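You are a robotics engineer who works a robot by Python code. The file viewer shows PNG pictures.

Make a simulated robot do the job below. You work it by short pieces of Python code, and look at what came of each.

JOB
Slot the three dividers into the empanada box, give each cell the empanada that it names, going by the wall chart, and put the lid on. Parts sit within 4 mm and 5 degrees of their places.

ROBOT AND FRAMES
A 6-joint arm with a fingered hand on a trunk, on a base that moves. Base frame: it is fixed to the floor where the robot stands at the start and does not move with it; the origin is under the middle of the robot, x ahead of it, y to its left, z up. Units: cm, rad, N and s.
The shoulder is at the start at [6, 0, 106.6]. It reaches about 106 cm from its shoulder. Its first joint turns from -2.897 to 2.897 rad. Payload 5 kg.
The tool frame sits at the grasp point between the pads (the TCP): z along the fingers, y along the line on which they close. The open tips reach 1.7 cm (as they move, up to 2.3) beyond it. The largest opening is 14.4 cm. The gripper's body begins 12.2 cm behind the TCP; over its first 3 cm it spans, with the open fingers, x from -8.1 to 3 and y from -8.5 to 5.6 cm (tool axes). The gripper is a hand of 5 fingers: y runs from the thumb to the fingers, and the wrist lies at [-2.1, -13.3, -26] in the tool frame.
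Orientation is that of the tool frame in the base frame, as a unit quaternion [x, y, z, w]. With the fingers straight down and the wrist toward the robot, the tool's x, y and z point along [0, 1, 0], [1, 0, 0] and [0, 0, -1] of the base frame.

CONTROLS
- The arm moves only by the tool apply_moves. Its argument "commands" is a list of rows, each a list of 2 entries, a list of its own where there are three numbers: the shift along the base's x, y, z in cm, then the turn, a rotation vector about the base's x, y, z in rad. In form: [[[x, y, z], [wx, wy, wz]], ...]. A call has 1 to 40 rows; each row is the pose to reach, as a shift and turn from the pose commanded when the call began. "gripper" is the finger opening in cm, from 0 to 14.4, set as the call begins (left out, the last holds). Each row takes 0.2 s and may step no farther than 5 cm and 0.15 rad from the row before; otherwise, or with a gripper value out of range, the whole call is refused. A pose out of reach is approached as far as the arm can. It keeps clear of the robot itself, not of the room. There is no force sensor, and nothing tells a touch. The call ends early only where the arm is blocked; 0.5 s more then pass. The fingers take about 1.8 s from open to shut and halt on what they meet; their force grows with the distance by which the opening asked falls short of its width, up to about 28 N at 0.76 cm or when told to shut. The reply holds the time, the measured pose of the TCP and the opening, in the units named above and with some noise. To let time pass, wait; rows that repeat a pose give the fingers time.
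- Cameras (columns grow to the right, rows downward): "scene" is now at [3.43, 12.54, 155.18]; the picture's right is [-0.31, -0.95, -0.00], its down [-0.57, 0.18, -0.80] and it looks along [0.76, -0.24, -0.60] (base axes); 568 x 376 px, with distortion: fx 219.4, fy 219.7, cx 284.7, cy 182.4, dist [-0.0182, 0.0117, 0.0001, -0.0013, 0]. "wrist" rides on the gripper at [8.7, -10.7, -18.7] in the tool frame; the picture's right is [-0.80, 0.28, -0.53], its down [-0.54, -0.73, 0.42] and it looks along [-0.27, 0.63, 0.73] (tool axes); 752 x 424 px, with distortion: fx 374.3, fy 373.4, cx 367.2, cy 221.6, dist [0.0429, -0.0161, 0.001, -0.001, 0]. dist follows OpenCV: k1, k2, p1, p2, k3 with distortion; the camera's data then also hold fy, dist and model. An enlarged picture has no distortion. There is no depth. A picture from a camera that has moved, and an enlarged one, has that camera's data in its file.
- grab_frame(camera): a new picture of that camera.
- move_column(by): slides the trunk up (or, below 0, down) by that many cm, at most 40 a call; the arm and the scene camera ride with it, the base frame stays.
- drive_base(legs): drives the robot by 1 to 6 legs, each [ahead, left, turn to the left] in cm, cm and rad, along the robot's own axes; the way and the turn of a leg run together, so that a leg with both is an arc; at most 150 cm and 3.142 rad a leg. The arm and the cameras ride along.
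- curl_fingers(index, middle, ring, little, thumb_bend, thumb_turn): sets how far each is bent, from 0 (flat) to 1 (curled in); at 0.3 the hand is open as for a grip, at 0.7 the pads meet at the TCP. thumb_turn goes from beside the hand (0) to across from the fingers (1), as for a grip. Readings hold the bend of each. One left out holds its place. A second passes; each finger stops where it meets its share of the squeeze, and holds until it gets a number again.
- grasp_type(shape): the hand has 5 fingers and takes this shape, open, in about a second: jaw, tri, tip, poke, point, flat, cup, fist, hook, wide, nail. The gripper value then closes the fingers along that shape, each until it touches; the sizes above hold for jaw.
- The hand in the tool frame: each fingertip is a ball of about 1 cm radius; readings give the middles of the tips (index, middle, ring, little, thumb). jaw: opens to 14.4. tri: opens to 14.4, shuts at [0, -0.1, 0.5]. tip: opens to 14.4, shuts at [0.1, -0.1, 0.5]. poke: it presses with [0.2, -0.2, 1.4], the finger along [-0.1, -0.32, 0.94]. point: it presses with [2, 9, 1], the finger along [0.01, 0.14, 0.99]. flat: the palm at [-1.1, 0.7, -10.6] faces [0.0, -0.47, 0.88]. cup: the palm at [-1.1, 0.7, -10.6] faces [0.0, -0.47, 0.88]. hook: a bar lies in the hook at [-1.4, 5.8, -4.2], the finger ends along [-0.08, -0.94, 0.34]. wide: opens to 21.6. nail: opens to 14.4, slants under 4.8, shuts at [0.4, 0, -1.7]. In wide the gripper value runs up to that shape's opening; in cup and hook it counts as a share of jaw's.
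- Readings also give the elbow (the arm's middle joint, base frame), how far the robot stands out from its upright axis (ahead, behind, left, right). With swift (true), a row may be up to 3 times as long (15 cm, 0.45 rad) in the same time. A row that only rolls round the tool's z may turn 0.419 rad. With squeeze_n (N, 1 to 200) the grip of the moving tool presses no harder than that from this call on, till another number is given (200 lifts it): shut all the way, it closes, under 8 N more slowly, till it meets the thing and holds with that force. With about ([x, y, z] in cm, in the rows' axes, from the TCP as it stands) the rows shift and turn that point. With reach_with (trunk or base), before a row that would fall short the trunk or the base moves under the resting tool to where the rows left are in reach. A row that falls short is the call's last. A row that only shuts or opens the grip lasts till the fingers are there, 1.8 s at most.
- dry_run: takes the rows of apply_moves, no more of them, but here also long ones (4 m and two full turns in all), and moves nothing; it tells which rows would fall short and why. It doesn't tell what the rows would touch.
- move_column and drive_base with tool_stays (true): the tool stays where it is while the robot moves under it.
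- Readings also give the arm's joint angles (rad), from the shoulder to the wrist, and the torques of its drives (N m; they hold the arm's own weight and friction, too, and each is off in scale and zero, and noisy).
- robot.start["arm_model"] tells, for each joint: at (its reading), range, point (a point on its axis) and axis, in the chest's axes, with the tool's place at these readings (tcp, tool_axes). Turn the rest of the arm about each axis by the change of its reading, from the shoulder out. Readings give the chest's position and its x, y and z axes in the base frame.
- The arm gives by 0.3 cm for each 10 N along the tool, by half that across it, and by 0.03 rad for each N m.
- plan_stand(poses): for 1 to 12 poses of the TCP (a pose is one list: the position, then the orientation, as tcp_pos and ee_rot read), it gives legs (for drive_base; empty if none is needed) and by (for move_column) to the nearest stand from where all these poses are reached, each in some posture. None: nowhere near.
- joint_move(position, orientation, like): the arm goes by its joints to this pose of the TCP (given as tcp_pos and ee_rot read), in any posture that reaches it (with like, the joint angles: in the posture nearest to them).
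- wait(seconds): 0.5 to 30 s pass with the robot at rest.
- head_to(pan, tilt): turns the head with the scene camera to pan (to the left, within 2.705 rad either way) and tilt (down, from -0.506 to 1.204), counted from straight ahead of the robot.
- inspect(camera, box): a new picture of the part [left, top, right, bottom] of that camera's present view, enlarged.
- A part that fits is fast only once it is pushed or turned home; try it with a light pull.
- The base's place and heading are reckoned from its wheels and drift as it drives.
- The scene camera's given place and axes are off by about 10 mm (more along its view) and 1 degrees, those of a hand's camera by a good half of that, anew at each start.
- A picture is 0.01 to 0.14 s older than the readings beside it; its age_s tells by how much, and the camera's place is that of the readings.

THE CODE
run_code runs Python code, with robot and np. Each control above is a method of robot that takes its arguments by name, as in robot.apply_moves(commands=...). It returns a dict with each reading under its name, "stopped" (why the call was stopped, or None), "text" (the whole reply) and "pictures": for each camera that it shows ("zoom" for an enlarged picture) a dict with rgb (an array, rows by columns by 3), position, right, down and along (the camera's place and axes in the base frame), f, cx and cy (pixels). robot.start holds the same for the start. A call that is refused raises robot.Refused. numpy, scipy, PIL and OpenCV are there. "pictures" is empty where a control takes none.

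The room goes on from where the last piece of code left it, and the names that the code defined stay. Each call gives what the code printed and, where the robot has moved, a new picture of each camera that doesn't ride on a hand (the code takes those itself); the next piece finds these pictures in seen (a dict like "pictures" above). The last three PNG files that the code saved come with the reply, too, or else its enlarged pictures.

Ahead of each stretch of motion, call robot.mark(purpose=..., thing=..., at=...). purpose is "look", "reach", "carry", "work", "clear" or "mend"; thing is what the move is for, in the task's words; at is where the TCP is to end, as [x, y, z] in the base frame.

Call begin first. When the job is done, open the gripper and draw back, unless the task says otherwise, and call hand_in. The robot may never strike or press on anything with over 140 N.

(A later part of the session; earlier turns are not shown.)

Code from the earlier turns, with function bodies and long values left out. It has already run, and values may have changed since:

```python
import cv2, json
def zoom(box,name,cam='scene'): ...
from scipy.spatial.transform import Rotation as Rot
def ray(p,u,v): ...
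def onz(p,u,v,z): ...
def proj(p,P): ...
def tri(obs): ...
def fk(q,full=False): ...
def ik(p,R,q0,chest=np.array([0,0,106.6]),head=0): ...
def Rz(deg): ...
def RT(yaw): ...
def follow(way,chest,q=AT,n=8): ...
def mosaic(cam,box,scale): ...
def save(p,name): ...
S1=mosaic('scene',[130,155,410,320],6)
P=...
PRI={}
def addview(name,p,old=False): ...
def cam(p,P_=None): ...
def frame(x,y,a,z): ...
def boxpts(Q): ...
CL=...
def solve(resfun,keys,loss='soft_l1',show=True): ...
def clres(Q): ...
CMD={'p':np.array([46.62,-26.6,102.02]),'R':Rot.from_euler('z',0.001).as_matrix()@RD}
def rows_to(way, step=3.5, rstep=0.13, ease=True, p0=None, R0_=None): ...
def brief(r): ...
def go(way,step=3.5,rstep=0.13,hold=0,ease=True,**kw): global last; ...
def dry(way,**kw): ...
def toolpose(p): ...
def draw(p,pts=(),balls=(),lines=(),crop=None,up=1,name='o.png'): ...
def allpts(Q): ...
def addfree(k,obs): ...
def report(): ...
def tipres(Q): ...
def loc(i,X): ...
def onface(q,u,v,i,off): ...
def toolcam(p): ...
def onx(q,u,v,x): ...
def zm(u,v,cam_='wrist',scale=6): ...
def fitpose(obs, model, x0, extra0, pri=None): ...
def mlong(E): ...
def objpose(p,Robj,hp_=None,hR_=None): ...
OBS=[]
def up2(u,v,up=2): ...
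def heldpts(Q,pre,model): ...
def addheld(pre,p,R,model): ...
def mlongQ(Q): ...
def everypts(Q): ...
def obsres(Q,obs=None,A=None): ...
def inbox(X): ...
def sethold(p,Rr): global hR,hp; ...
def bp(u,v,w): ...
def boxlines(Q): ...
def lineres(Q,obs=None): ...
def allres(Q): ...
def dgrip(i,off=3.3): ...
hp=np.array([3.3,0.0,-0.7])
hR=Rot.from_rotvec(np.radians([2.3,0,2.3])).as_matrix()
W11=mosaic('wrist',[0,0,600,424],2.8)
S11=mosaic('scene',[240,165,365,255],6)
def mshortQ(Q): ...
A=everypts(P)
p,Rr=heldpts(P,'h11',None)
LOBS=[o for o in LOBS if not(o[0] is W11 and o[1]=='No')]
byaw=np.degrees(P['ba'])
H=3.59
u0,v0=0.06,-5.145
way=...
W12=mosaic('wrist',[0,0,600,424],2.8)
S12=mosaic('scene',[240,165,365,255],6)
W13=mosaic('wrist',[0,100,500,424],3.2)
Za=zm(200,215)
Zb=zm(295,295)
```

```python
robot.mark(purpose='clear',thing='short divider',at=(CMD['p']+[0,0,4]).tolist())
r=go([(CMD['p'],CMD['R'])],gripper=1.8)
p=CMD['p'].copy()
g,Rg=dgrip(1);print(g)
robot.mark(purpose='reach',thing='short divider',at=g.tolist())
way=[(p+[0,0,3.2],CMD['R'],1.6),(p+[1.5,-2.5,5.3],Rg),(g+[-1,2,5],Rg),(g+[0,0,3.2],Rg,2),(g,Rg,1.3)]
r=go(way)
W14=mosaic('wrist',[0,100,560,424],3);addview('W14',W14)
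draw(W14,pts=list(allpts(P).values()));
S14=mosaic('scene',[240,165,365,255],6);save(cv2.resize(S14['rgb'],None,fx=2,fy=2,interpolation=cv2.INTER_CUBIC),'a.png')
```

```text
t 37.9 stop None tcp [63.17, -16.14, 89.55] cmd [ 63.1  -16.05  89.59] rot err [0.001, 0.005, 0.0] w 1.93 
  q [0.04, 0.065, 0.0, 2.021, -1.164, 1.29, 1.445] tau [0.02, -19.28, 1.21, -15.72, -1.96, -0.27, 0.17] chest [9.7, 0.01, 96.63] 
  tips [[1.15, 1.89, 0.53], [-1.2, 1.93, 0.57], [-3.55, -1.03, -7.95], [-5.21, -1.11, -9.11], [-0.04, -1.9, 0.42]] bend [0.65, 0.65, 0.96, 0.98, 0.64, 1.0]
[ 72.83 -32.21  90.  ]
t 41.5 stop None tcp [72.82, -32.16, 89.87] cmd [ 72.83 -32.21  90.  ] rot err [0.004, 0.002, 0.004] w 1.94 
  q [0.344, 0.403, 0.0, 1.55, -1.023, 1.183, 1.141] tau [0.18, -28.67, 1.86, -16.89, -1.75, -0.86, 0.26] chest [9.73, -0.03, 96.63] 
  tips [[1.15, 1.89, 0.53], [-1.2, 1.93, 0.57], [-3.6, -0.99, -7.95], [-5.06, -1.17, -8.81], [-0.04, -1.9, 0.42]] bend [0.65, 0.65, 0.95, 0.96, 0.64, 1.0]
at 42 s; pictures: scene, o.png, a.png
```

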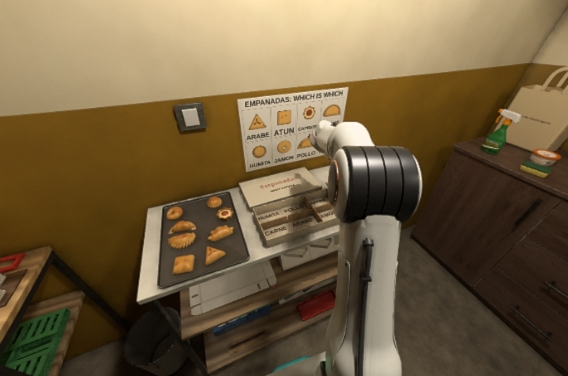

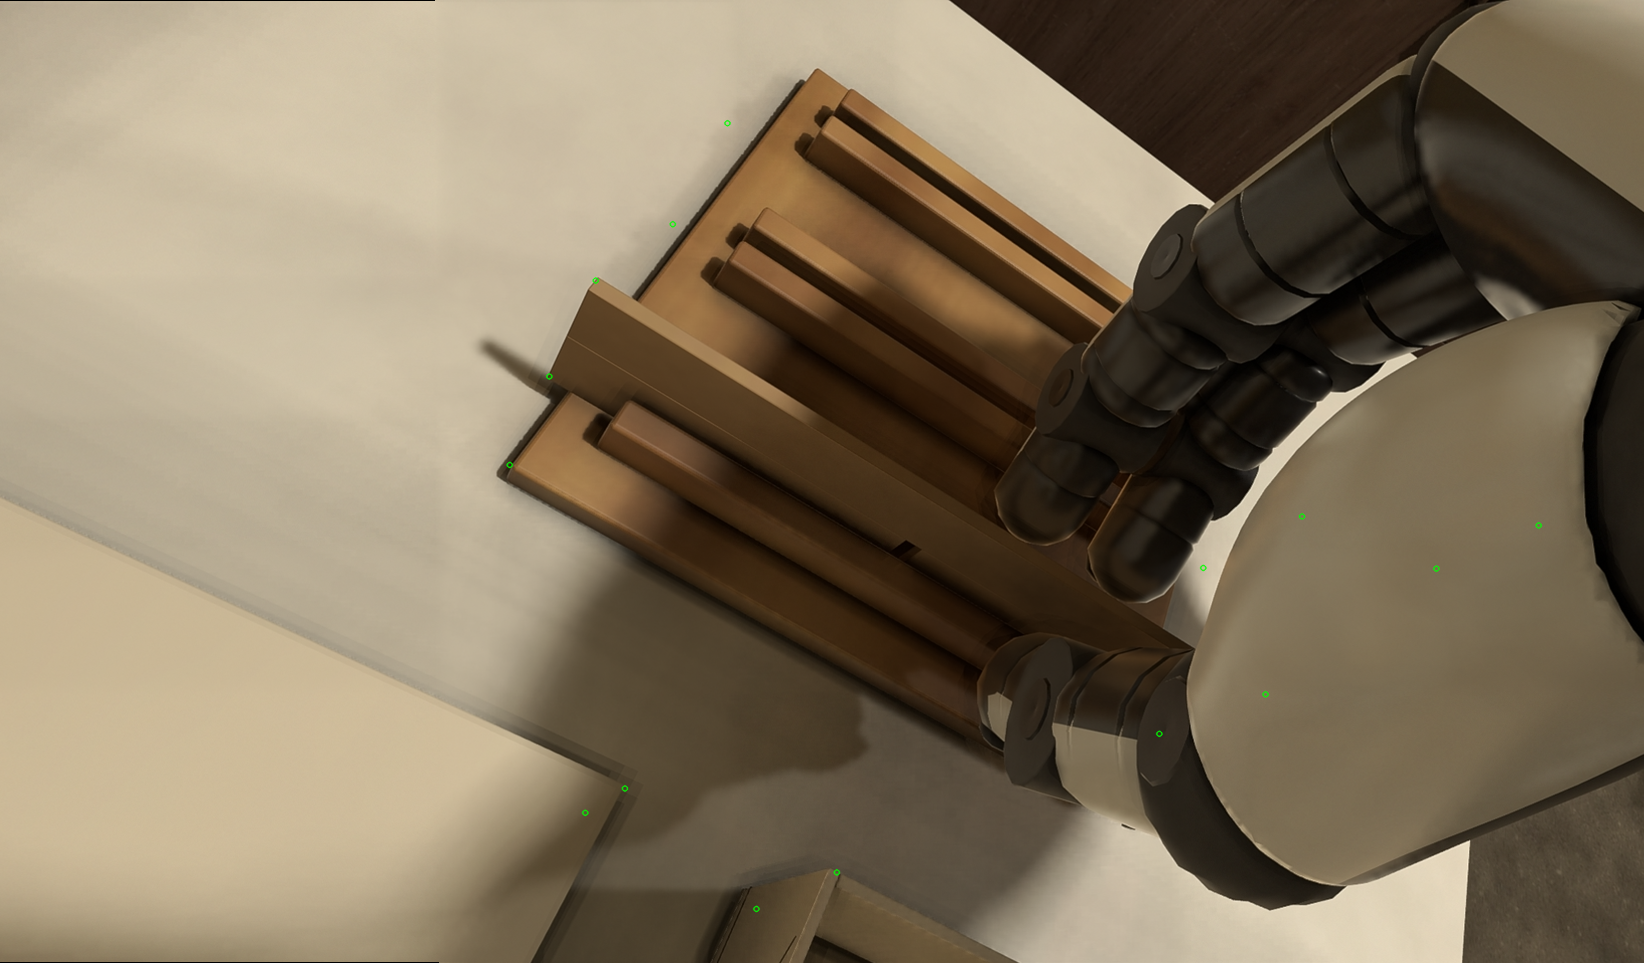

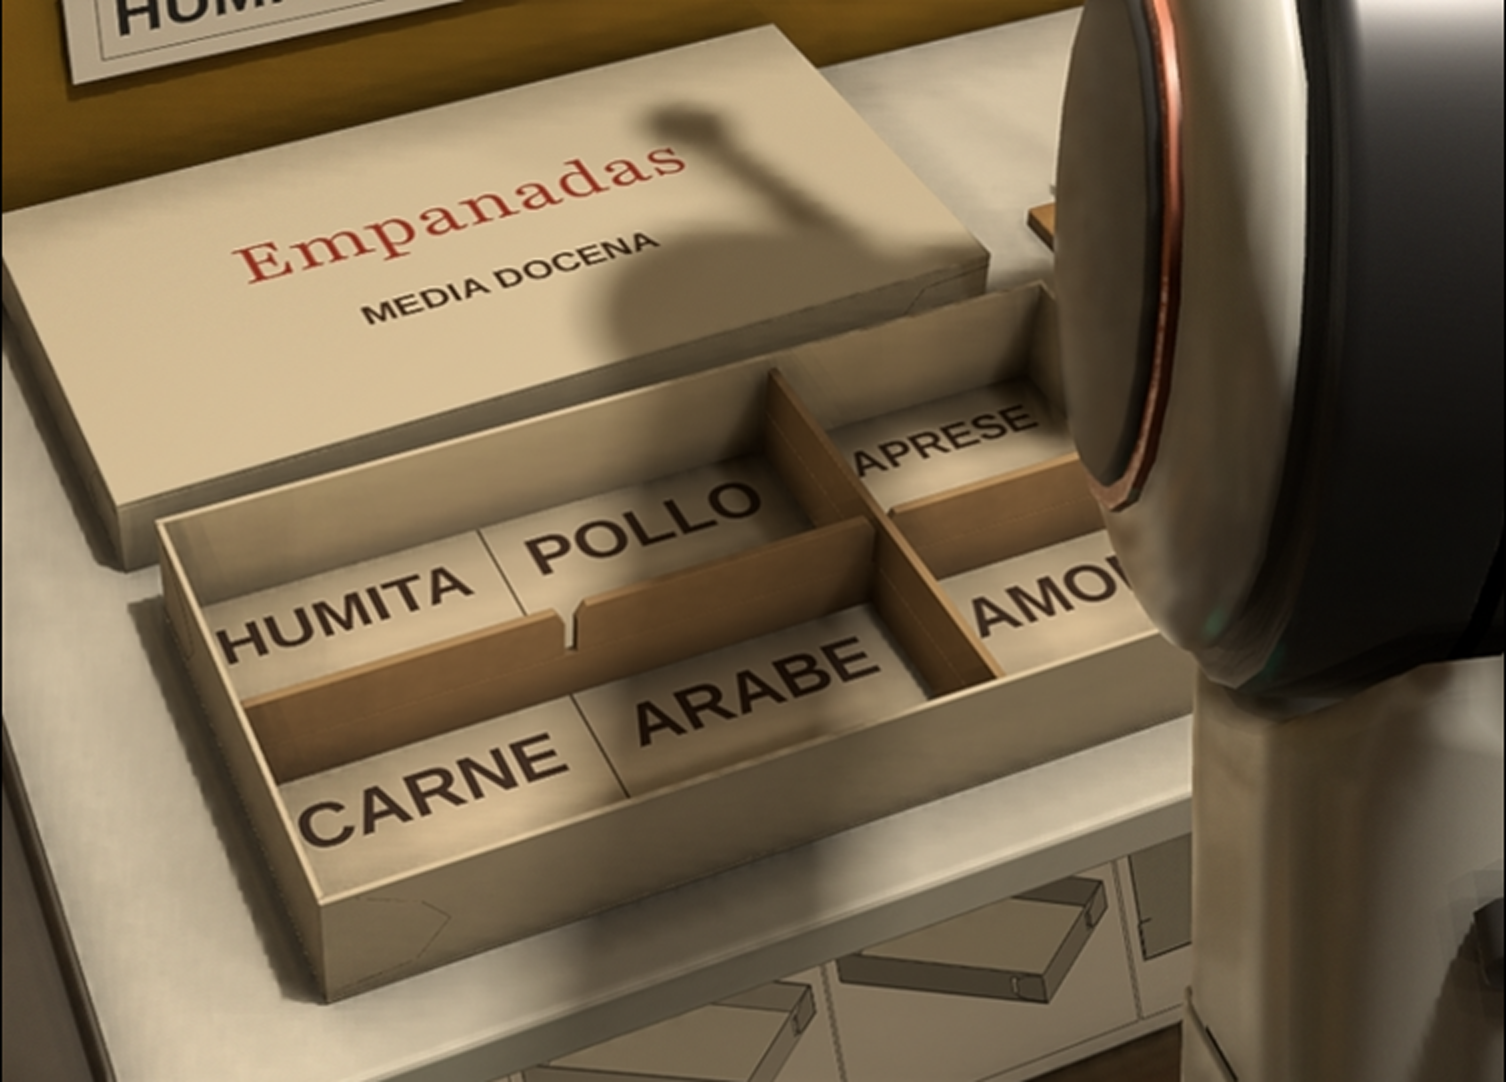

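```python
r=go([(CMD['p'],CMD['R'])],gripper=0,squeeze_n=14)
hp=np.array([3.3,0.15,-0.55]);hR=Rot.from_rotvec(np.radians([3.2,0.3,2.3])).as_matrix()
p=CMD['p'].copy()
pt,Rt=objpose(bp(0.05,5.145,4.05+1.0+3.6),RT(byaw-90+14))
robot.mark(purpose='carry',thing='short divider',at=objpose(bp(0,5.145,3.7),RT(byaw-90))[0].tolist())
way=[(p+[0,0,2],CMD['R'],1.2),(p+[0,0,5.5],CMD['R'],2.2),(pt+[1,-3,1.6],Rt),(pt,Rt,2)]
r=go(way)
W15=mosaic('wrist',[0,0,600,424],2.8);addview('W15',W15);save(W15,'a.png')
S15=mosaic('scene',[240,165,365,255],6);addview('S15',S15);save(cv2.resize(S15['rgb'],None,fx=2,fy=2,interpolation=cv2.INTER_CUBIC),'o.png')
Za=zm(200,215);Zb=zm(295,295);Za['name']=Zb['name']='W15';save(np.vstack([Za['rgb'],cv2.convertScaleAbs(Zb['rgb'],alpha=2)]),'b.png')
```

```text
t 43.0 stop None tcp [72.81, -32.18, 89.84] cmd [ 72.83 -32.21  90.  ] rot err [0.004, 0.002, 0.004] w 0.06 
  q [0.344, 0.403, 0.0, 1.55, -1.023, 1.183, 1.141] tau [0.01, -28.17, 1.01, -17.26, -1.61, -0.87, 0.19] chest [9.74, -0.04, 96.63] 
  tips [[1.21, 0.91, 0.56], [-1.28, 0.87, 0.49], [-3.43, -0.88, -8.55], [-5.11, -1.03, -9.51], [0.0, -1.04, 0.4]] bend [0.7, 0.7, 0.98, 1.0, 0.7, 1.0]
t 46.8 stop None tcp [62.43, -6.88, 94.45] cmd [62.49 -6.68 94.6 ] rot err [0.002, 0.002, -0.002] w 0.06 
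  q [-0.157, -0.089, 0.0, 2.061, -1.148, 1.347, 1.302] tau [0.74, -15.89, 1.09, -16.3, -2.07, -0.56, 0.29] chest [9.78, 0.05, 96.69] 
  tips [[1.21, 0.91, 0.56], [-1.28, 0.87, 0.49], [-3.57, -0.68, -9.34], [-5.16, -0.75, -9.93], [0.0, -1.04, 0.4]] bend [0.7, 0.7, 1.0, 1.0, 0.7, 1.0]
at 47 s; pictures: scene, a.png, o.png, b.png
```

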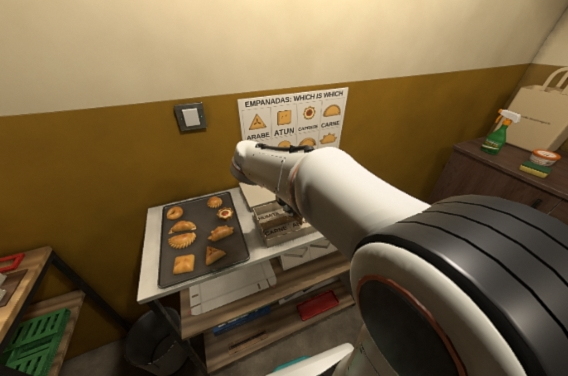

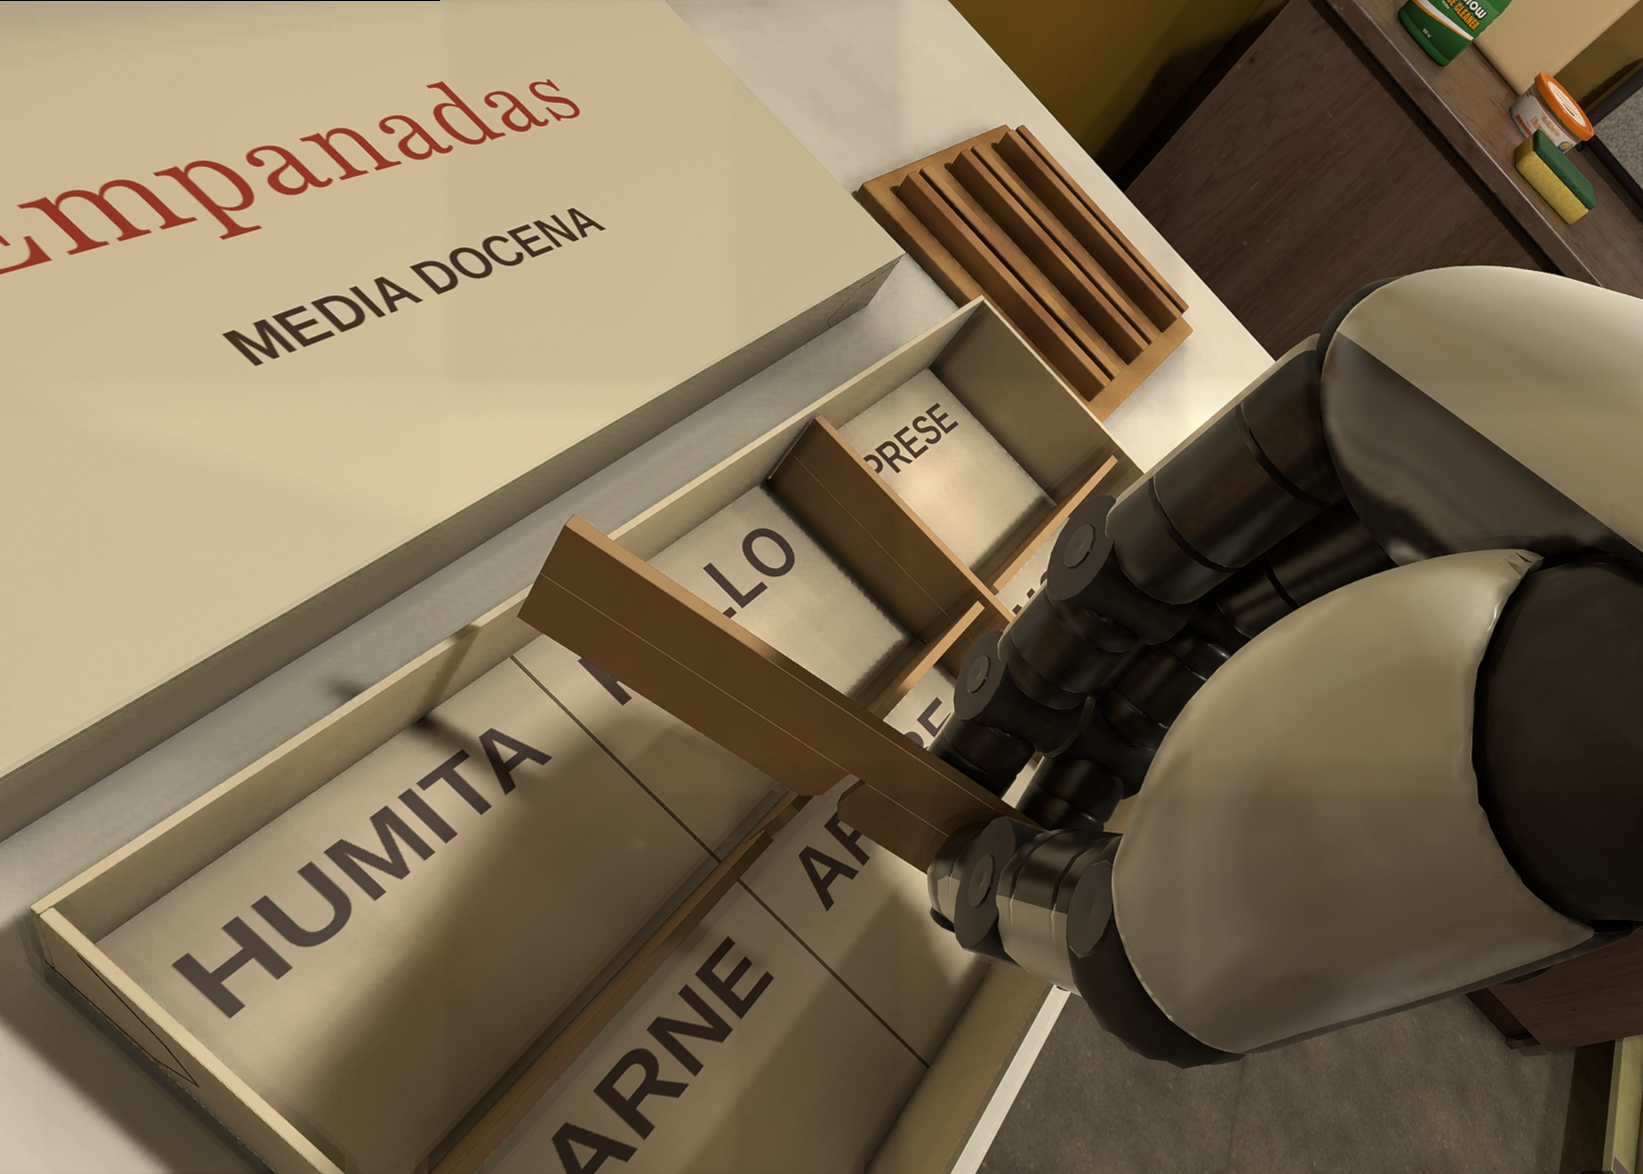

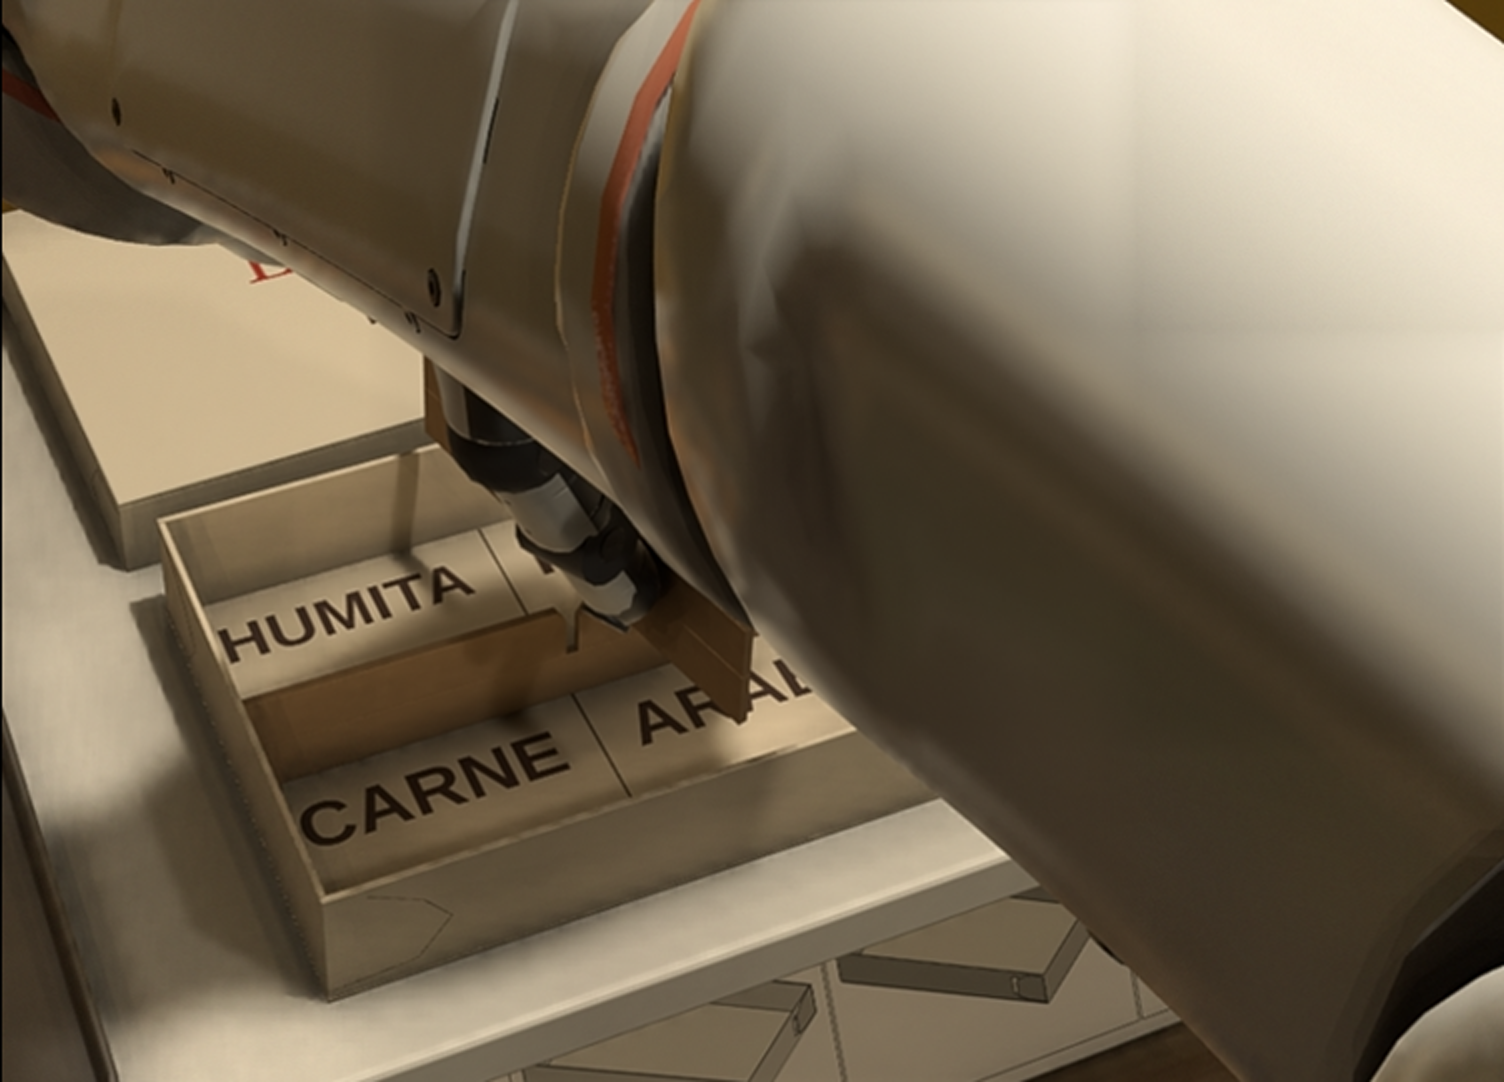

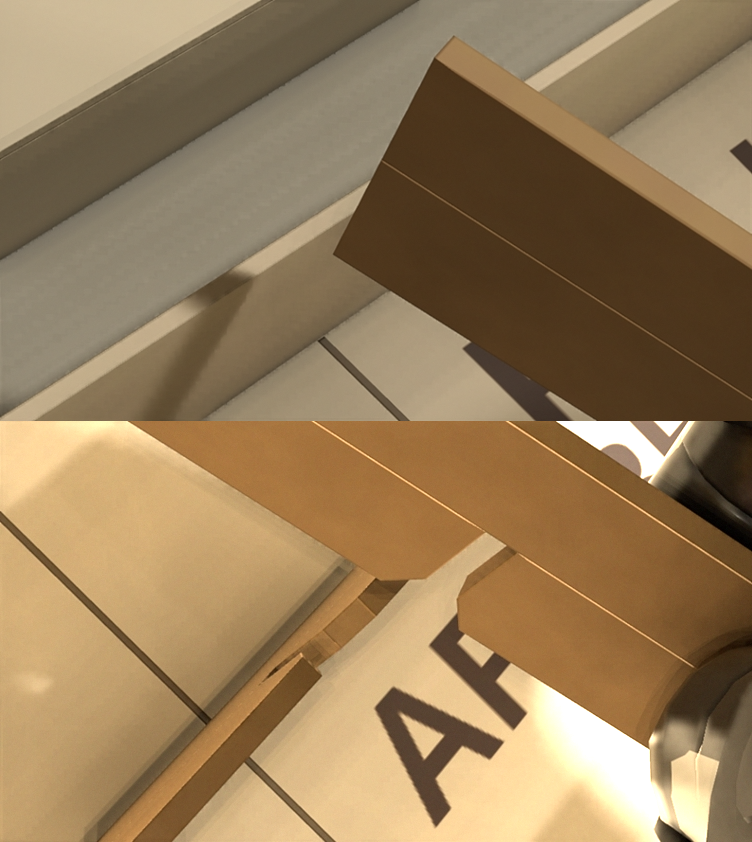

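```python
addheld('h15',CMD['p']+CMD['R']@hp,CMD['R']@hR,mshortQ)
for p,k,uv in [(Za,'Ft',(434,58)),(Za,'Ft2',(454,36)),(Za,'Fm',(382,161)),(Za,'Fb',(333,254)),(Zb,'s1',(486,111)),(Zb,'s2',(518,131)),(Zb,'k1',(425,158)),(Zb,'c1',(377,158)),(Zb,'c2',(459,208))]: OBS.append((p,'h15'+k,uv,1.3))
for k,uv in dict(Fb=(425,430),Nt=(750,636),Nb=(739,723)).items(): OBS.append((S15,'h15'+k,up2(*uv),.8))
CL['W15']=dict(FR=(983,296),FRi=(928,367),e1=(511,655),FL=(31,908),lNR=(904,256))
CL['S15']={k:up2(*v) for k,v in dict(NL=(320,900),FL=(157,520),NLb=(328,1001),lNL=(117,506),lNLb=(126,568),e1=(480,528)).items()}
LOBS+=[(W15,'Ni',(952,1173),1),(W15,'Ni',(1054,987),1),(W15,'l1',(927,1065),1),(W15,'Li',(337,1173),1),(W15,'Lo',(312,1173),1),(Za,'Fo',(4,420),1.3),(Za,'Fi',(40,420),1.3),(Za,'Fo',(653,0),1.3),(Za,'Fi',(681,0),1.3),(Za,'l1',(403,420),1.3)]
s=solve(allres,[k for k in P if k!='dt']);report();print(obsres(P)[-24:].round(1));print(lineres(P).round(1))
A=everypts(P)
for k in('Ft','Fb','Nt','Nb'):print(k,inbox(A['h15'+k]))
p,Rr=heldpts(P,'h15',None);print(inbox(p),inbox(p+Rr@[0,0,3.59]),np.degrees(Rot.from_matrix(Rr@RT(np.degrees(P['ba'])-76).T).as_rotvec()))
for uv in((301,232),(321,252),(358,176),(376,194)): print(inbox(onz(cam(Zb),*uv,P['zt']+P['bf']+P['dH'])))
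```

```text
rms 0.8700333689643917 zt 86.512±0.115; bx 65.977±0.047; by -10.676±0.051; ba 0.085±0.002; bL 15.504±0.028; bW 7.786±0.016; bH 4.068±0.024; bt 0.182±0.005; bf 0.104±0.023; bd 5.149±0.011; lx 84.663±0.074; ly -8.521±0.071; la 0.110±0.002; lL 15.881±0.031; lW 8.183±0.028; lH 2.792±0.027; d0x 76.958±0.062; d0y -40.867±0.065; d0a 0.089±0.002; d1x 76.141±0.054; d1y -31.867±0.060; d1a 0.090±0.003; d2x 76.490±0.056; d2y -36.367±0.063; d2a 0.088±0.003; dL 15.237±0.031; dS 7.469±0.016; dH 3.589±0.011; dz 0.673±0.038; ox -0.192±0.101; oy 0.024±0.110; oa 0.001±0.002; w0 -0.135±0.061; w1 0.198±0.064; w2 0.266±0.108; w3 0.003±0.001; w4 0.002±0.001; w5 0.003±0.002; s0 0.686±0.152; s1 -0.551±0.130; s2 -0.308±0.172; s3 0.007±0.001; s4 -0.005±0.002; s5 -0.004±0.002; chartx 96.471±0.103; charty -41.623±0.104; chartz 6.857±0.080; tFRx 97.051±0.112; tFRy -47.460±0.117; tFRz -0.143±0.087; rackFLx 83.015±0.120; rackFLy -29.275±0.080; rackFLz 0.488±0.103; dm 1.824±0.010; ds 5.142±0.019; h7x 66.214±0.051; h7y -10.623±0.055; h7z 95.050±0.117; h7a 0.010±0.002; h7b 0.007±0.003; h7c -0.007±0.002; h8x 65.763±0.050; h8y -10.742±0.056; h8z 90.537±0.115; h8a -0.002±0.002; h8b 0.006±0.003; h8c -0.001±0.002; dm2 1.757±0.013; h11x 66.548±0.044; h11y -15.985±0.053; h11z 95.115±0.116; h11a 0.023±0.004; h11b 0.001±0.004; h11c 0.001±0.003; h15x 65.439±0.052; h15y -5.695±0.059; h15z 95.366±0.117; h15a 0.006±0.005; h15b -0.003±0.004; h15c 0.011±0.003
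S0 [ 0.02 -0.01 -0.02  0.09  0.06  0.09] FR(-0,-2) d0N(-0,-3) d1N(2,-1) d2Nb(-1,3)
W0 [-0.01 -0.01 -0.02  0.17 -0.01 -0.01] FL(-3,-1) d0Nb(-0,-4)
S1 [ 0.01 -0.03  0.01  0.   -0.04 -0.14] tFR(-2,0)
W1 [0.01 0.04 0.06 0.1  0.19 0.01] FR(3,0)
W2 [ 0.12  0.   -0.06 -0.27 -0.08 -0.4 ] FR(-0,-4) NR(2,2) d1N(-0,-2) d1Nb(-3,1) d0Fb(-1,2) d1Fb(-1,3)
W3 [ 0.01 -0.03 -0.04 -0.01  0.11  0.04] 
S2 [ 0.02 -0.03 -0.01 -0.   -0.01  0.01] FR(-0,-2)
W7 [ 0.06 -0.09  0.02  0.07  0.02  0.13] d1N(-2,0)
S7 [-0.    0.01 -0.01 -0.    0.01  0.01] FR(-1,-2)
W8 [-0.05  0.01 -0.05 -0.04 -0.07 -0.03] FLi(-2,-1)
S8 [ 0.    0.   -0.02 -0.01 -0.01 -0.03] 
W11 [ 0.01  0.16 -0.01 -0.01  0.03 -0.02] d1N(3,-1) d1Nb(2,-0)
S11 [-0.01  0.01  0.02 -0.   -0.02  0.01] 
W15 [-0.06 -0.02  0.15  0.   -0.1  -0.01] e1(1,2) FL(-4,1) lNR(-0,-2)
S15 [-0.    0.    0.01 -0.01  0.01  0.01] 
[ 1.   0.4  0.5  0.4 -0.8 -0.7 -1.5 -0.2 -0.2 -0.  -0.6  0.2  0.4 -0.6  1.8  0.1 -0.3 -0.1  0.6  1.2 -2.  -2.   0.4  1.8]
[-0.4 -1.8  1.1  0.4 -0.  -0.8 -0.6 -0.7  0.7  0.4 -0.3 -0.  -1.4  2.7 -1.8  0.3 -0.6  1.5 -0.7 -2.3 -0.   1.   2.3 -1.  -0.4 -0.   2.3  1.8 -0.6 -1.   0.2
 -1.  -3.1 -0.8 -0.4  1.3  1.4  0.1]
Ft [7.08 7.03 8.89]
Fb [7.09 7.05 5.3 ]
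Nt [-7.38  3.28  8.82]
Nb [-7.37  3.3   5.23]
[-0.11  5.01  8.85] [-0.1   5.03  5.26] [ 0.34 -0.19  0.56]
[0.3  5.65 3.69]
[-0.01  5.65  3.69]
[0.26 4.68 3.69]
[-0.02  4.68  3.69]
at 47 s; pictures: none, as the robot has not moved
```

```python
sethold(p,Rr);byaw=np.degrees(P['ba'])
u0,v0=0.08,5.16
way=[(*objpose(bp(u0,v0,4.55+H),RT(byaw-76)),0.5),(*objpose(bp(u0,v0,3.65+H),RT(byaw-76)),0.5),(*objpose(bp(u0,v0,3.45+H),RT(byaw-90)),0.5),(*objpose(bp(u0,v0,2.3+H),RT(byaw-90)),0.5)]
r=go(way,rstep=0.07)
W16=mosaic('wrist',[0,100,500,424],3.2);save(W16,'a.png')
S16=mosaic('scene',[240,175,335,255],6);save(cv2.resize(S16['rgb'],None,fx=2,fy=2,interpolation=cv2.INTER_CUBIC),'o.png')
```

```text
hold [ 3.1   0.18 -0.78] [3.45 0.61 1.65]
t 49.4 stop None tcp [62.62, -5.62, 91.62] cmd [62.52 -5.75 91.65] rot err [0.002, 0.004, 0.004] w 0.13 
  q [-0.199, 0.054, 0.0, 1.981, -1.182, 1.525, 1.485] tau [0.5, -18.8, 1.64, -14.82, -2.01, -0.28, 0.23] chest [9.8, 0.06, 96.69] 
  tips [[1.21, 0.91, 0.56], [-1.26, 0.82, 0.53], [-3.59, -0.63, -9.34], [-5.16, -0.75, -9.93], [-0.09, -1.12, 0.33]] bend [0.7, 0.7, 1.0, 1.0, 0.7, 1.0]
at 49 s; pictures: scene, a.png, o.png
```

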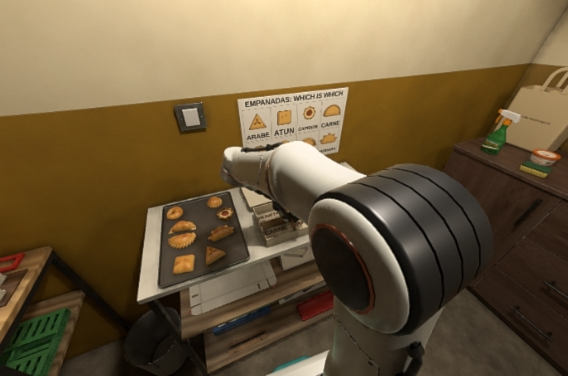

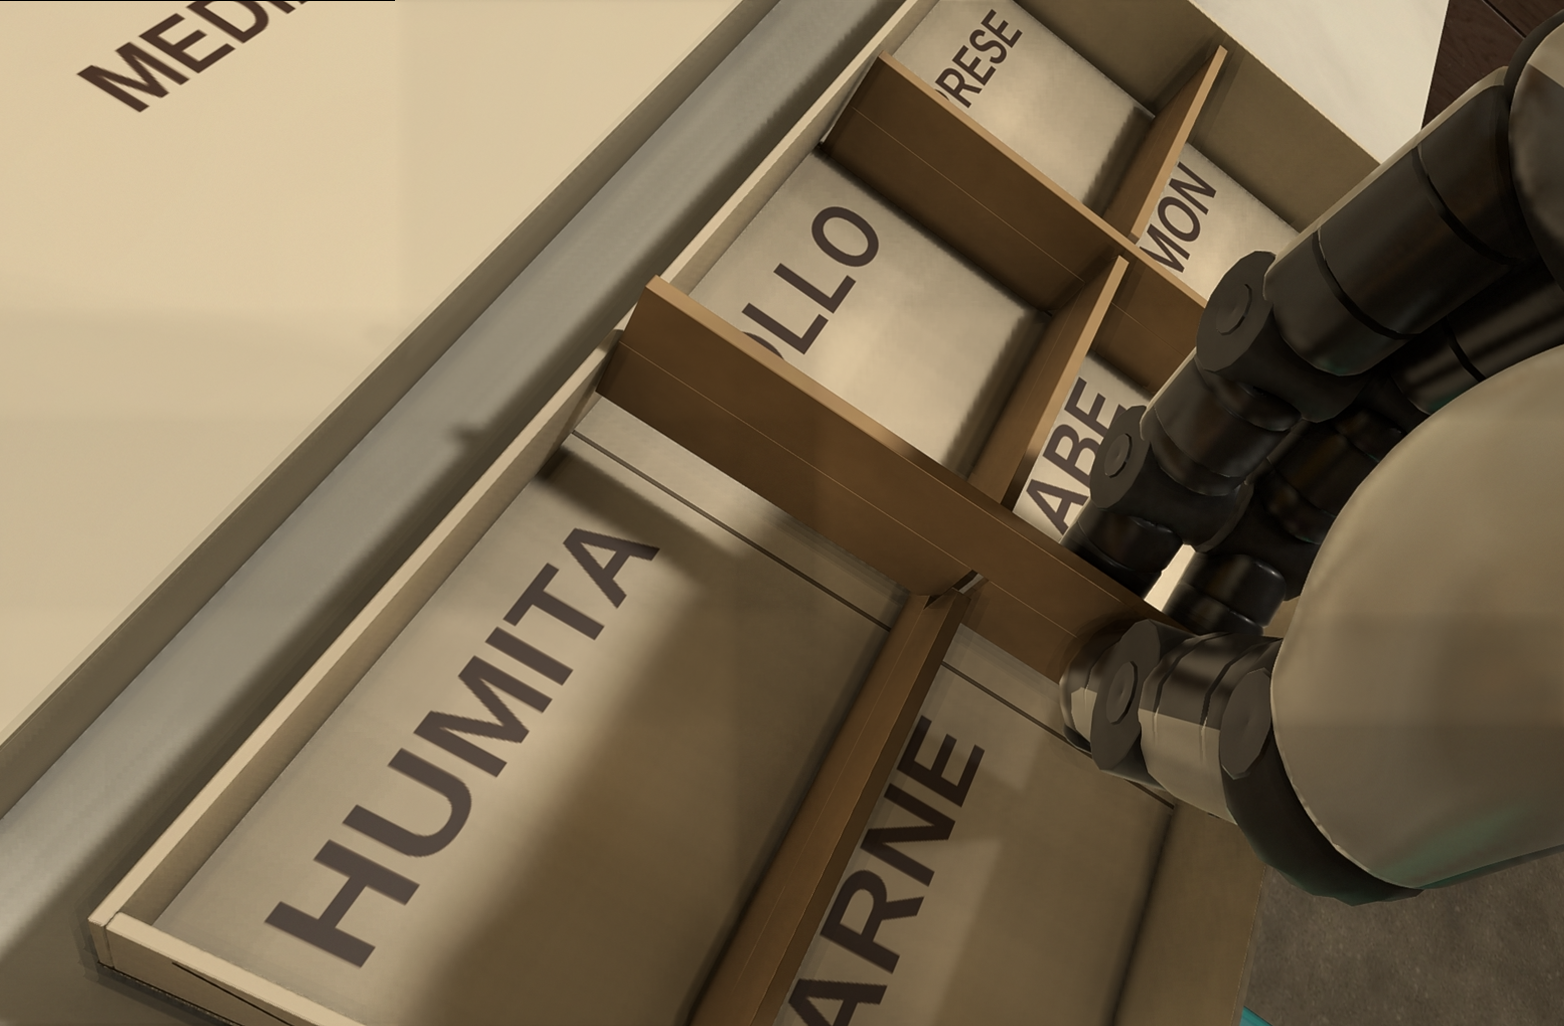

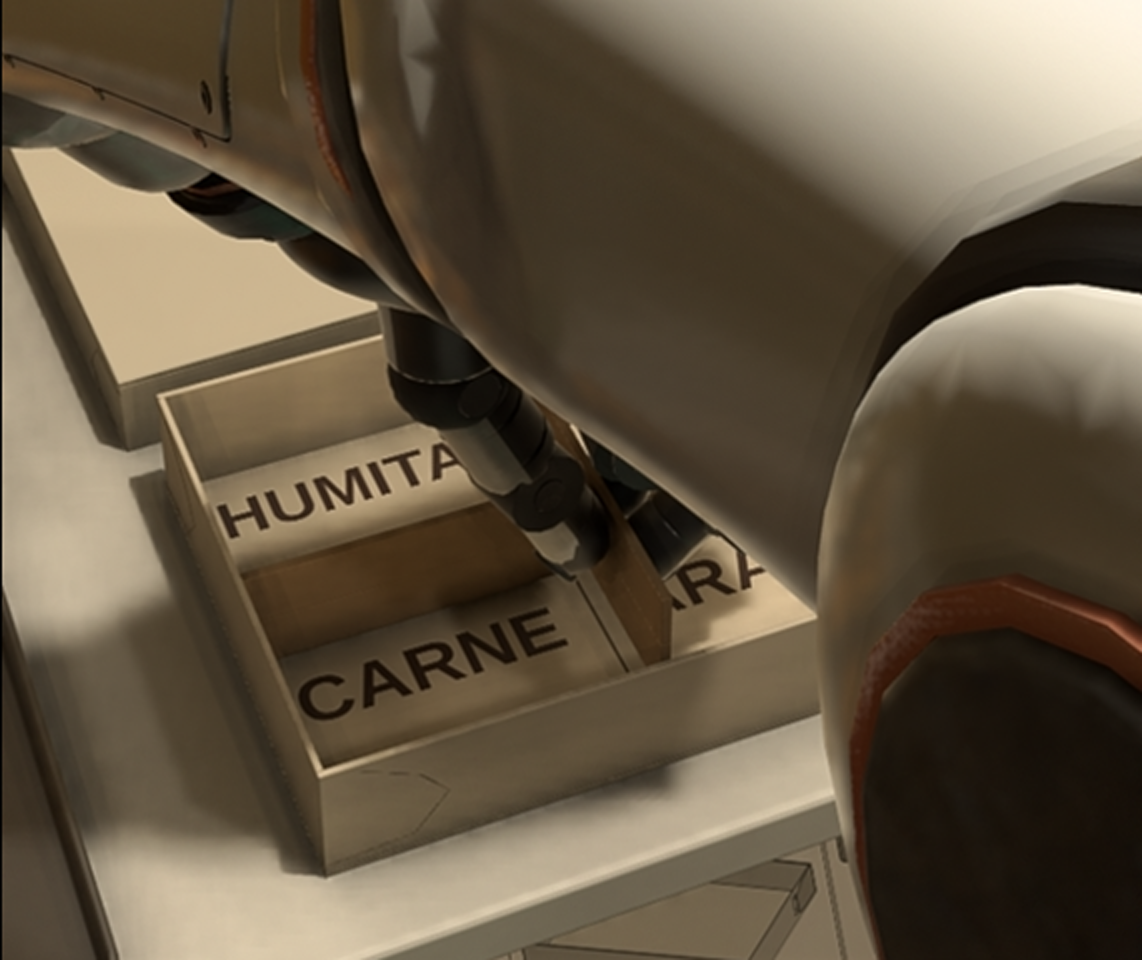

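```python
robot.mark(purpose='work',thing='short divider',at=objpose(bp(u0,v0,0.0+H),RT(byaw-90))[0].tolist())
r=go([(*objpose(bp(u0,v0,0.0+H),RT(byaw-90)),0.5)])
W17=mosaic('wrist',[0,100,500,424],3.2);save(W17,'a.png')
Za=zm(200,215);Zb=zm(295,295);save(np.vstack([Za['rgb'],cv2.convertScaleAbs(Zb['rgb'],alpha=2)]),'b.png')
```

```text
t 51.1 stop None tcp [62.61, -5.7, 89.3] cmd [62.52 -5.75 89.35] rot err [0.002, 0.004, 0.004] w 0.13 
  q [-0.195, 0.079, 0.0, 2.012, -1.175, 1.471, 1.543] tau [0.7, -19.84, 0.88, -15.32, -1.96, -0.14, 0.26] chest [9.8, 0.06, 96.69] 
  tips [[1.21, 0.91, 0.56], [-1.26, 0.82, 0.53], [-3.59, -0.63, -9.34], [-5.16, -0.75, -9.93], [-0.09, -1.12, 0.33]] bend [0.7, 0.7, 1.0, 1.0, 0.7, 1.0]
at 51 s; pictures: scene, a.png, b.png
```

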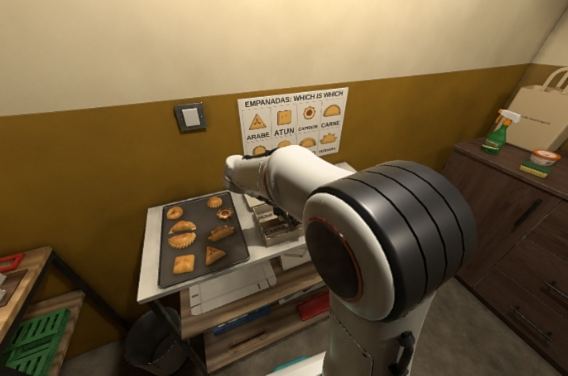

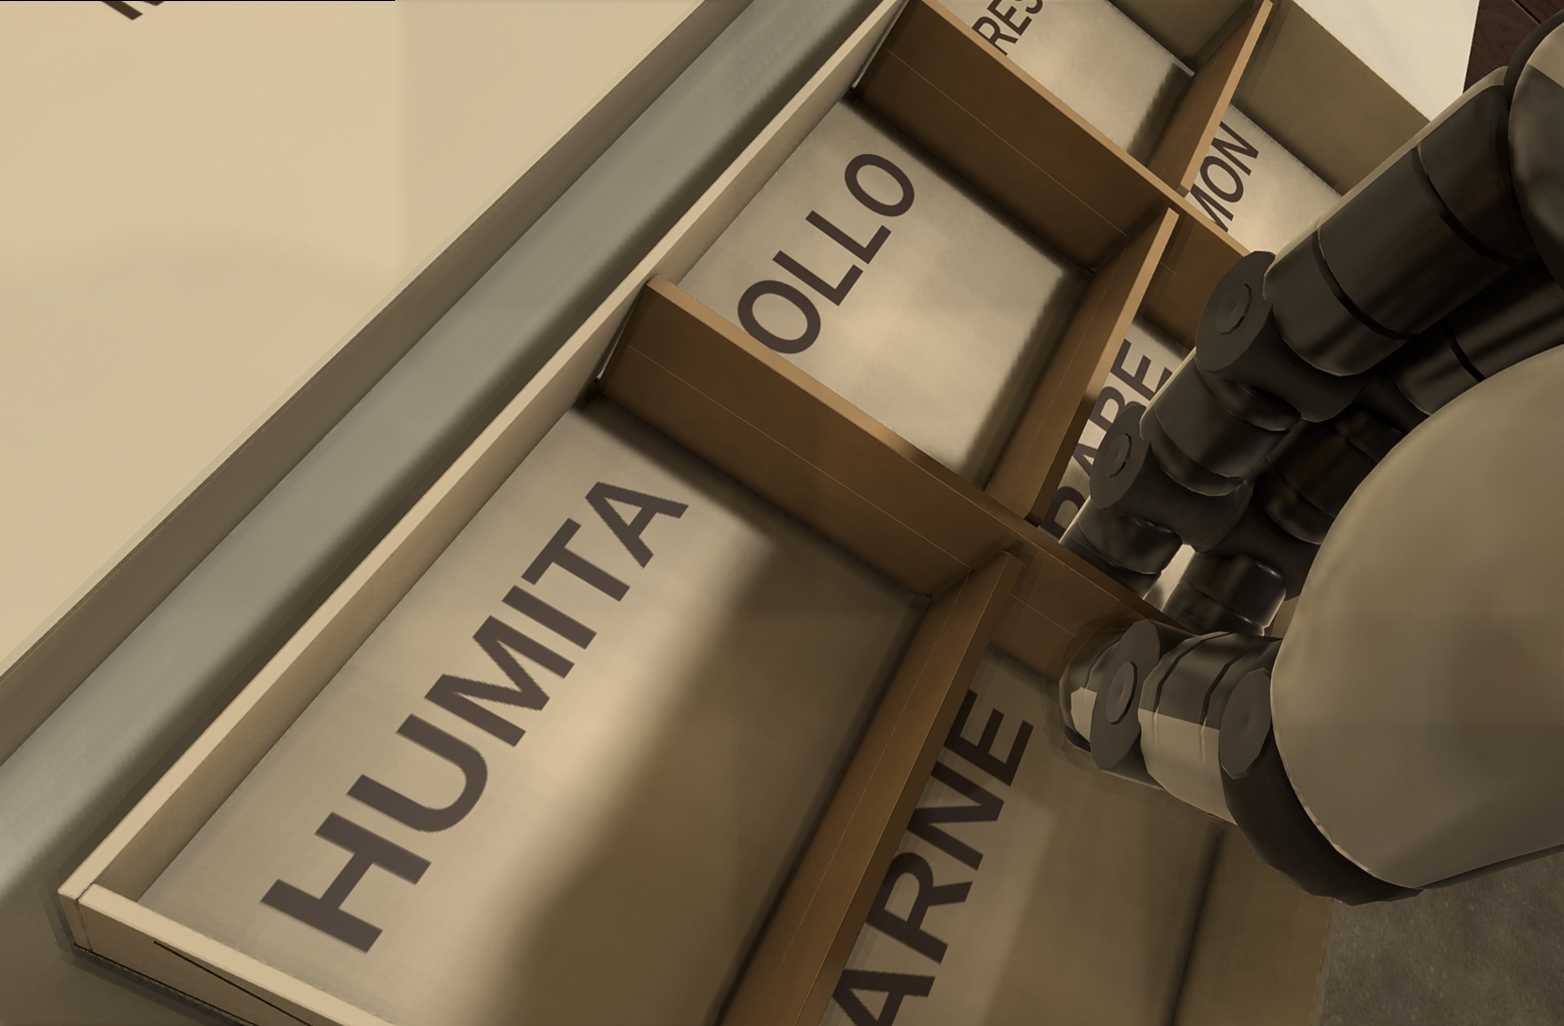

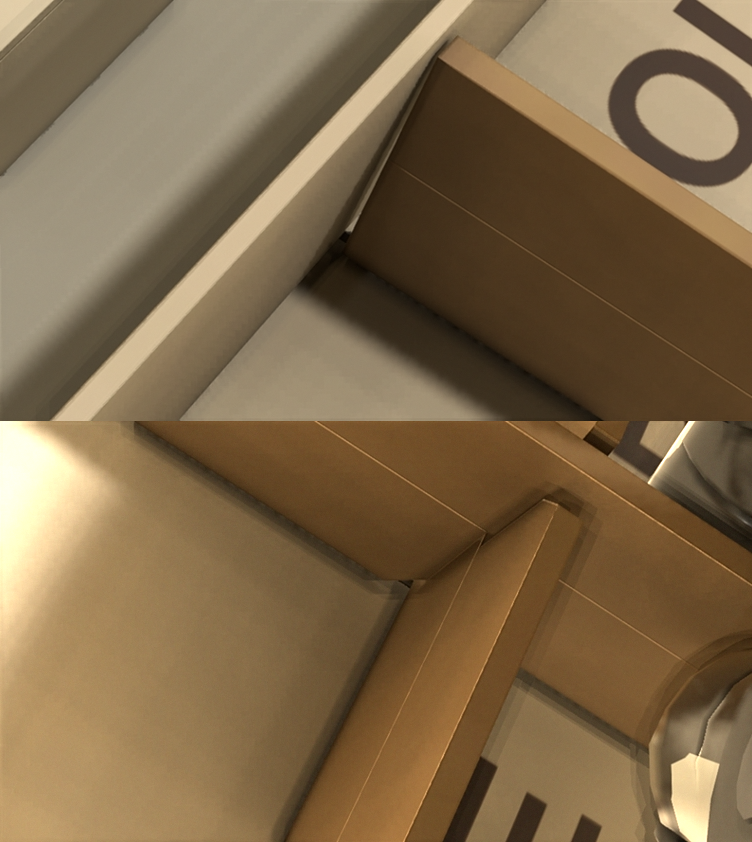

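```python
def ortho(p,x0,x1,y0,y1,z,res=0.04,grid=True):
    q=cam(p)
    xs=np.arange(x1,x0,-res);ys=np.arange(y1,y0,-res)
    Y,X=np.meshgrid(ys,xs);uv=proj(q,np.stack([X.ravel(),Y.ravel(),np.full(X.size,z)],1)).astype(np.float32)
    im=cv2.remap(p['rgb'],uv[:,0].reshape(X.shape),uv[:,1].reshape(X.shape),cv2.INTER_CUBIC)
    im=cv2.convertScaleAbs(im,alpha=1.25)
    if grid:
        ov=im.copy()
        st=2 if res>0.025 else 1
        for x in range(int(np.ceil(x0/st))*st,int(x1)+1,st):
            j=int(round((x1-x)/res));cv2.line(ov,(0,j),(im.shape[1],j),(0,255,255),1);cv2.putText(im,str(x),(2,j-2),0,.45,(255,255,255),1);cv2.putText(ov,str(x),(2,j-2),0,.45,(255,255,255),1)
        for y in range(int(np.ceil(y0/st))*st,int(np.floor(y1))+1,st):
            i=int(round((y1-y)/res));cv2.line(ov,(i,0),(i,im.shape[0]),(0,255,255),1);cv2.putText(im,str(y),(i+2,12),0,.45,(255,255,255),1);cv2.putText(ov,str(y),(i+2,12),0,.45,(255,255,255),1)
        im=cv2.addWeighted(im,.75,ov,.25,0)
    return im
save(ortho(S1,52,92,8,40,87.3,0.033),'o.png')
save(cv2.resize(S1['rgb'][230:700,200:650],None,fx=2.6,fy=2.6,interpolation=cv2.INTER_CUBIC),'a.png')
```

```text
at 51 s; pictures: o.png, a.png
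```

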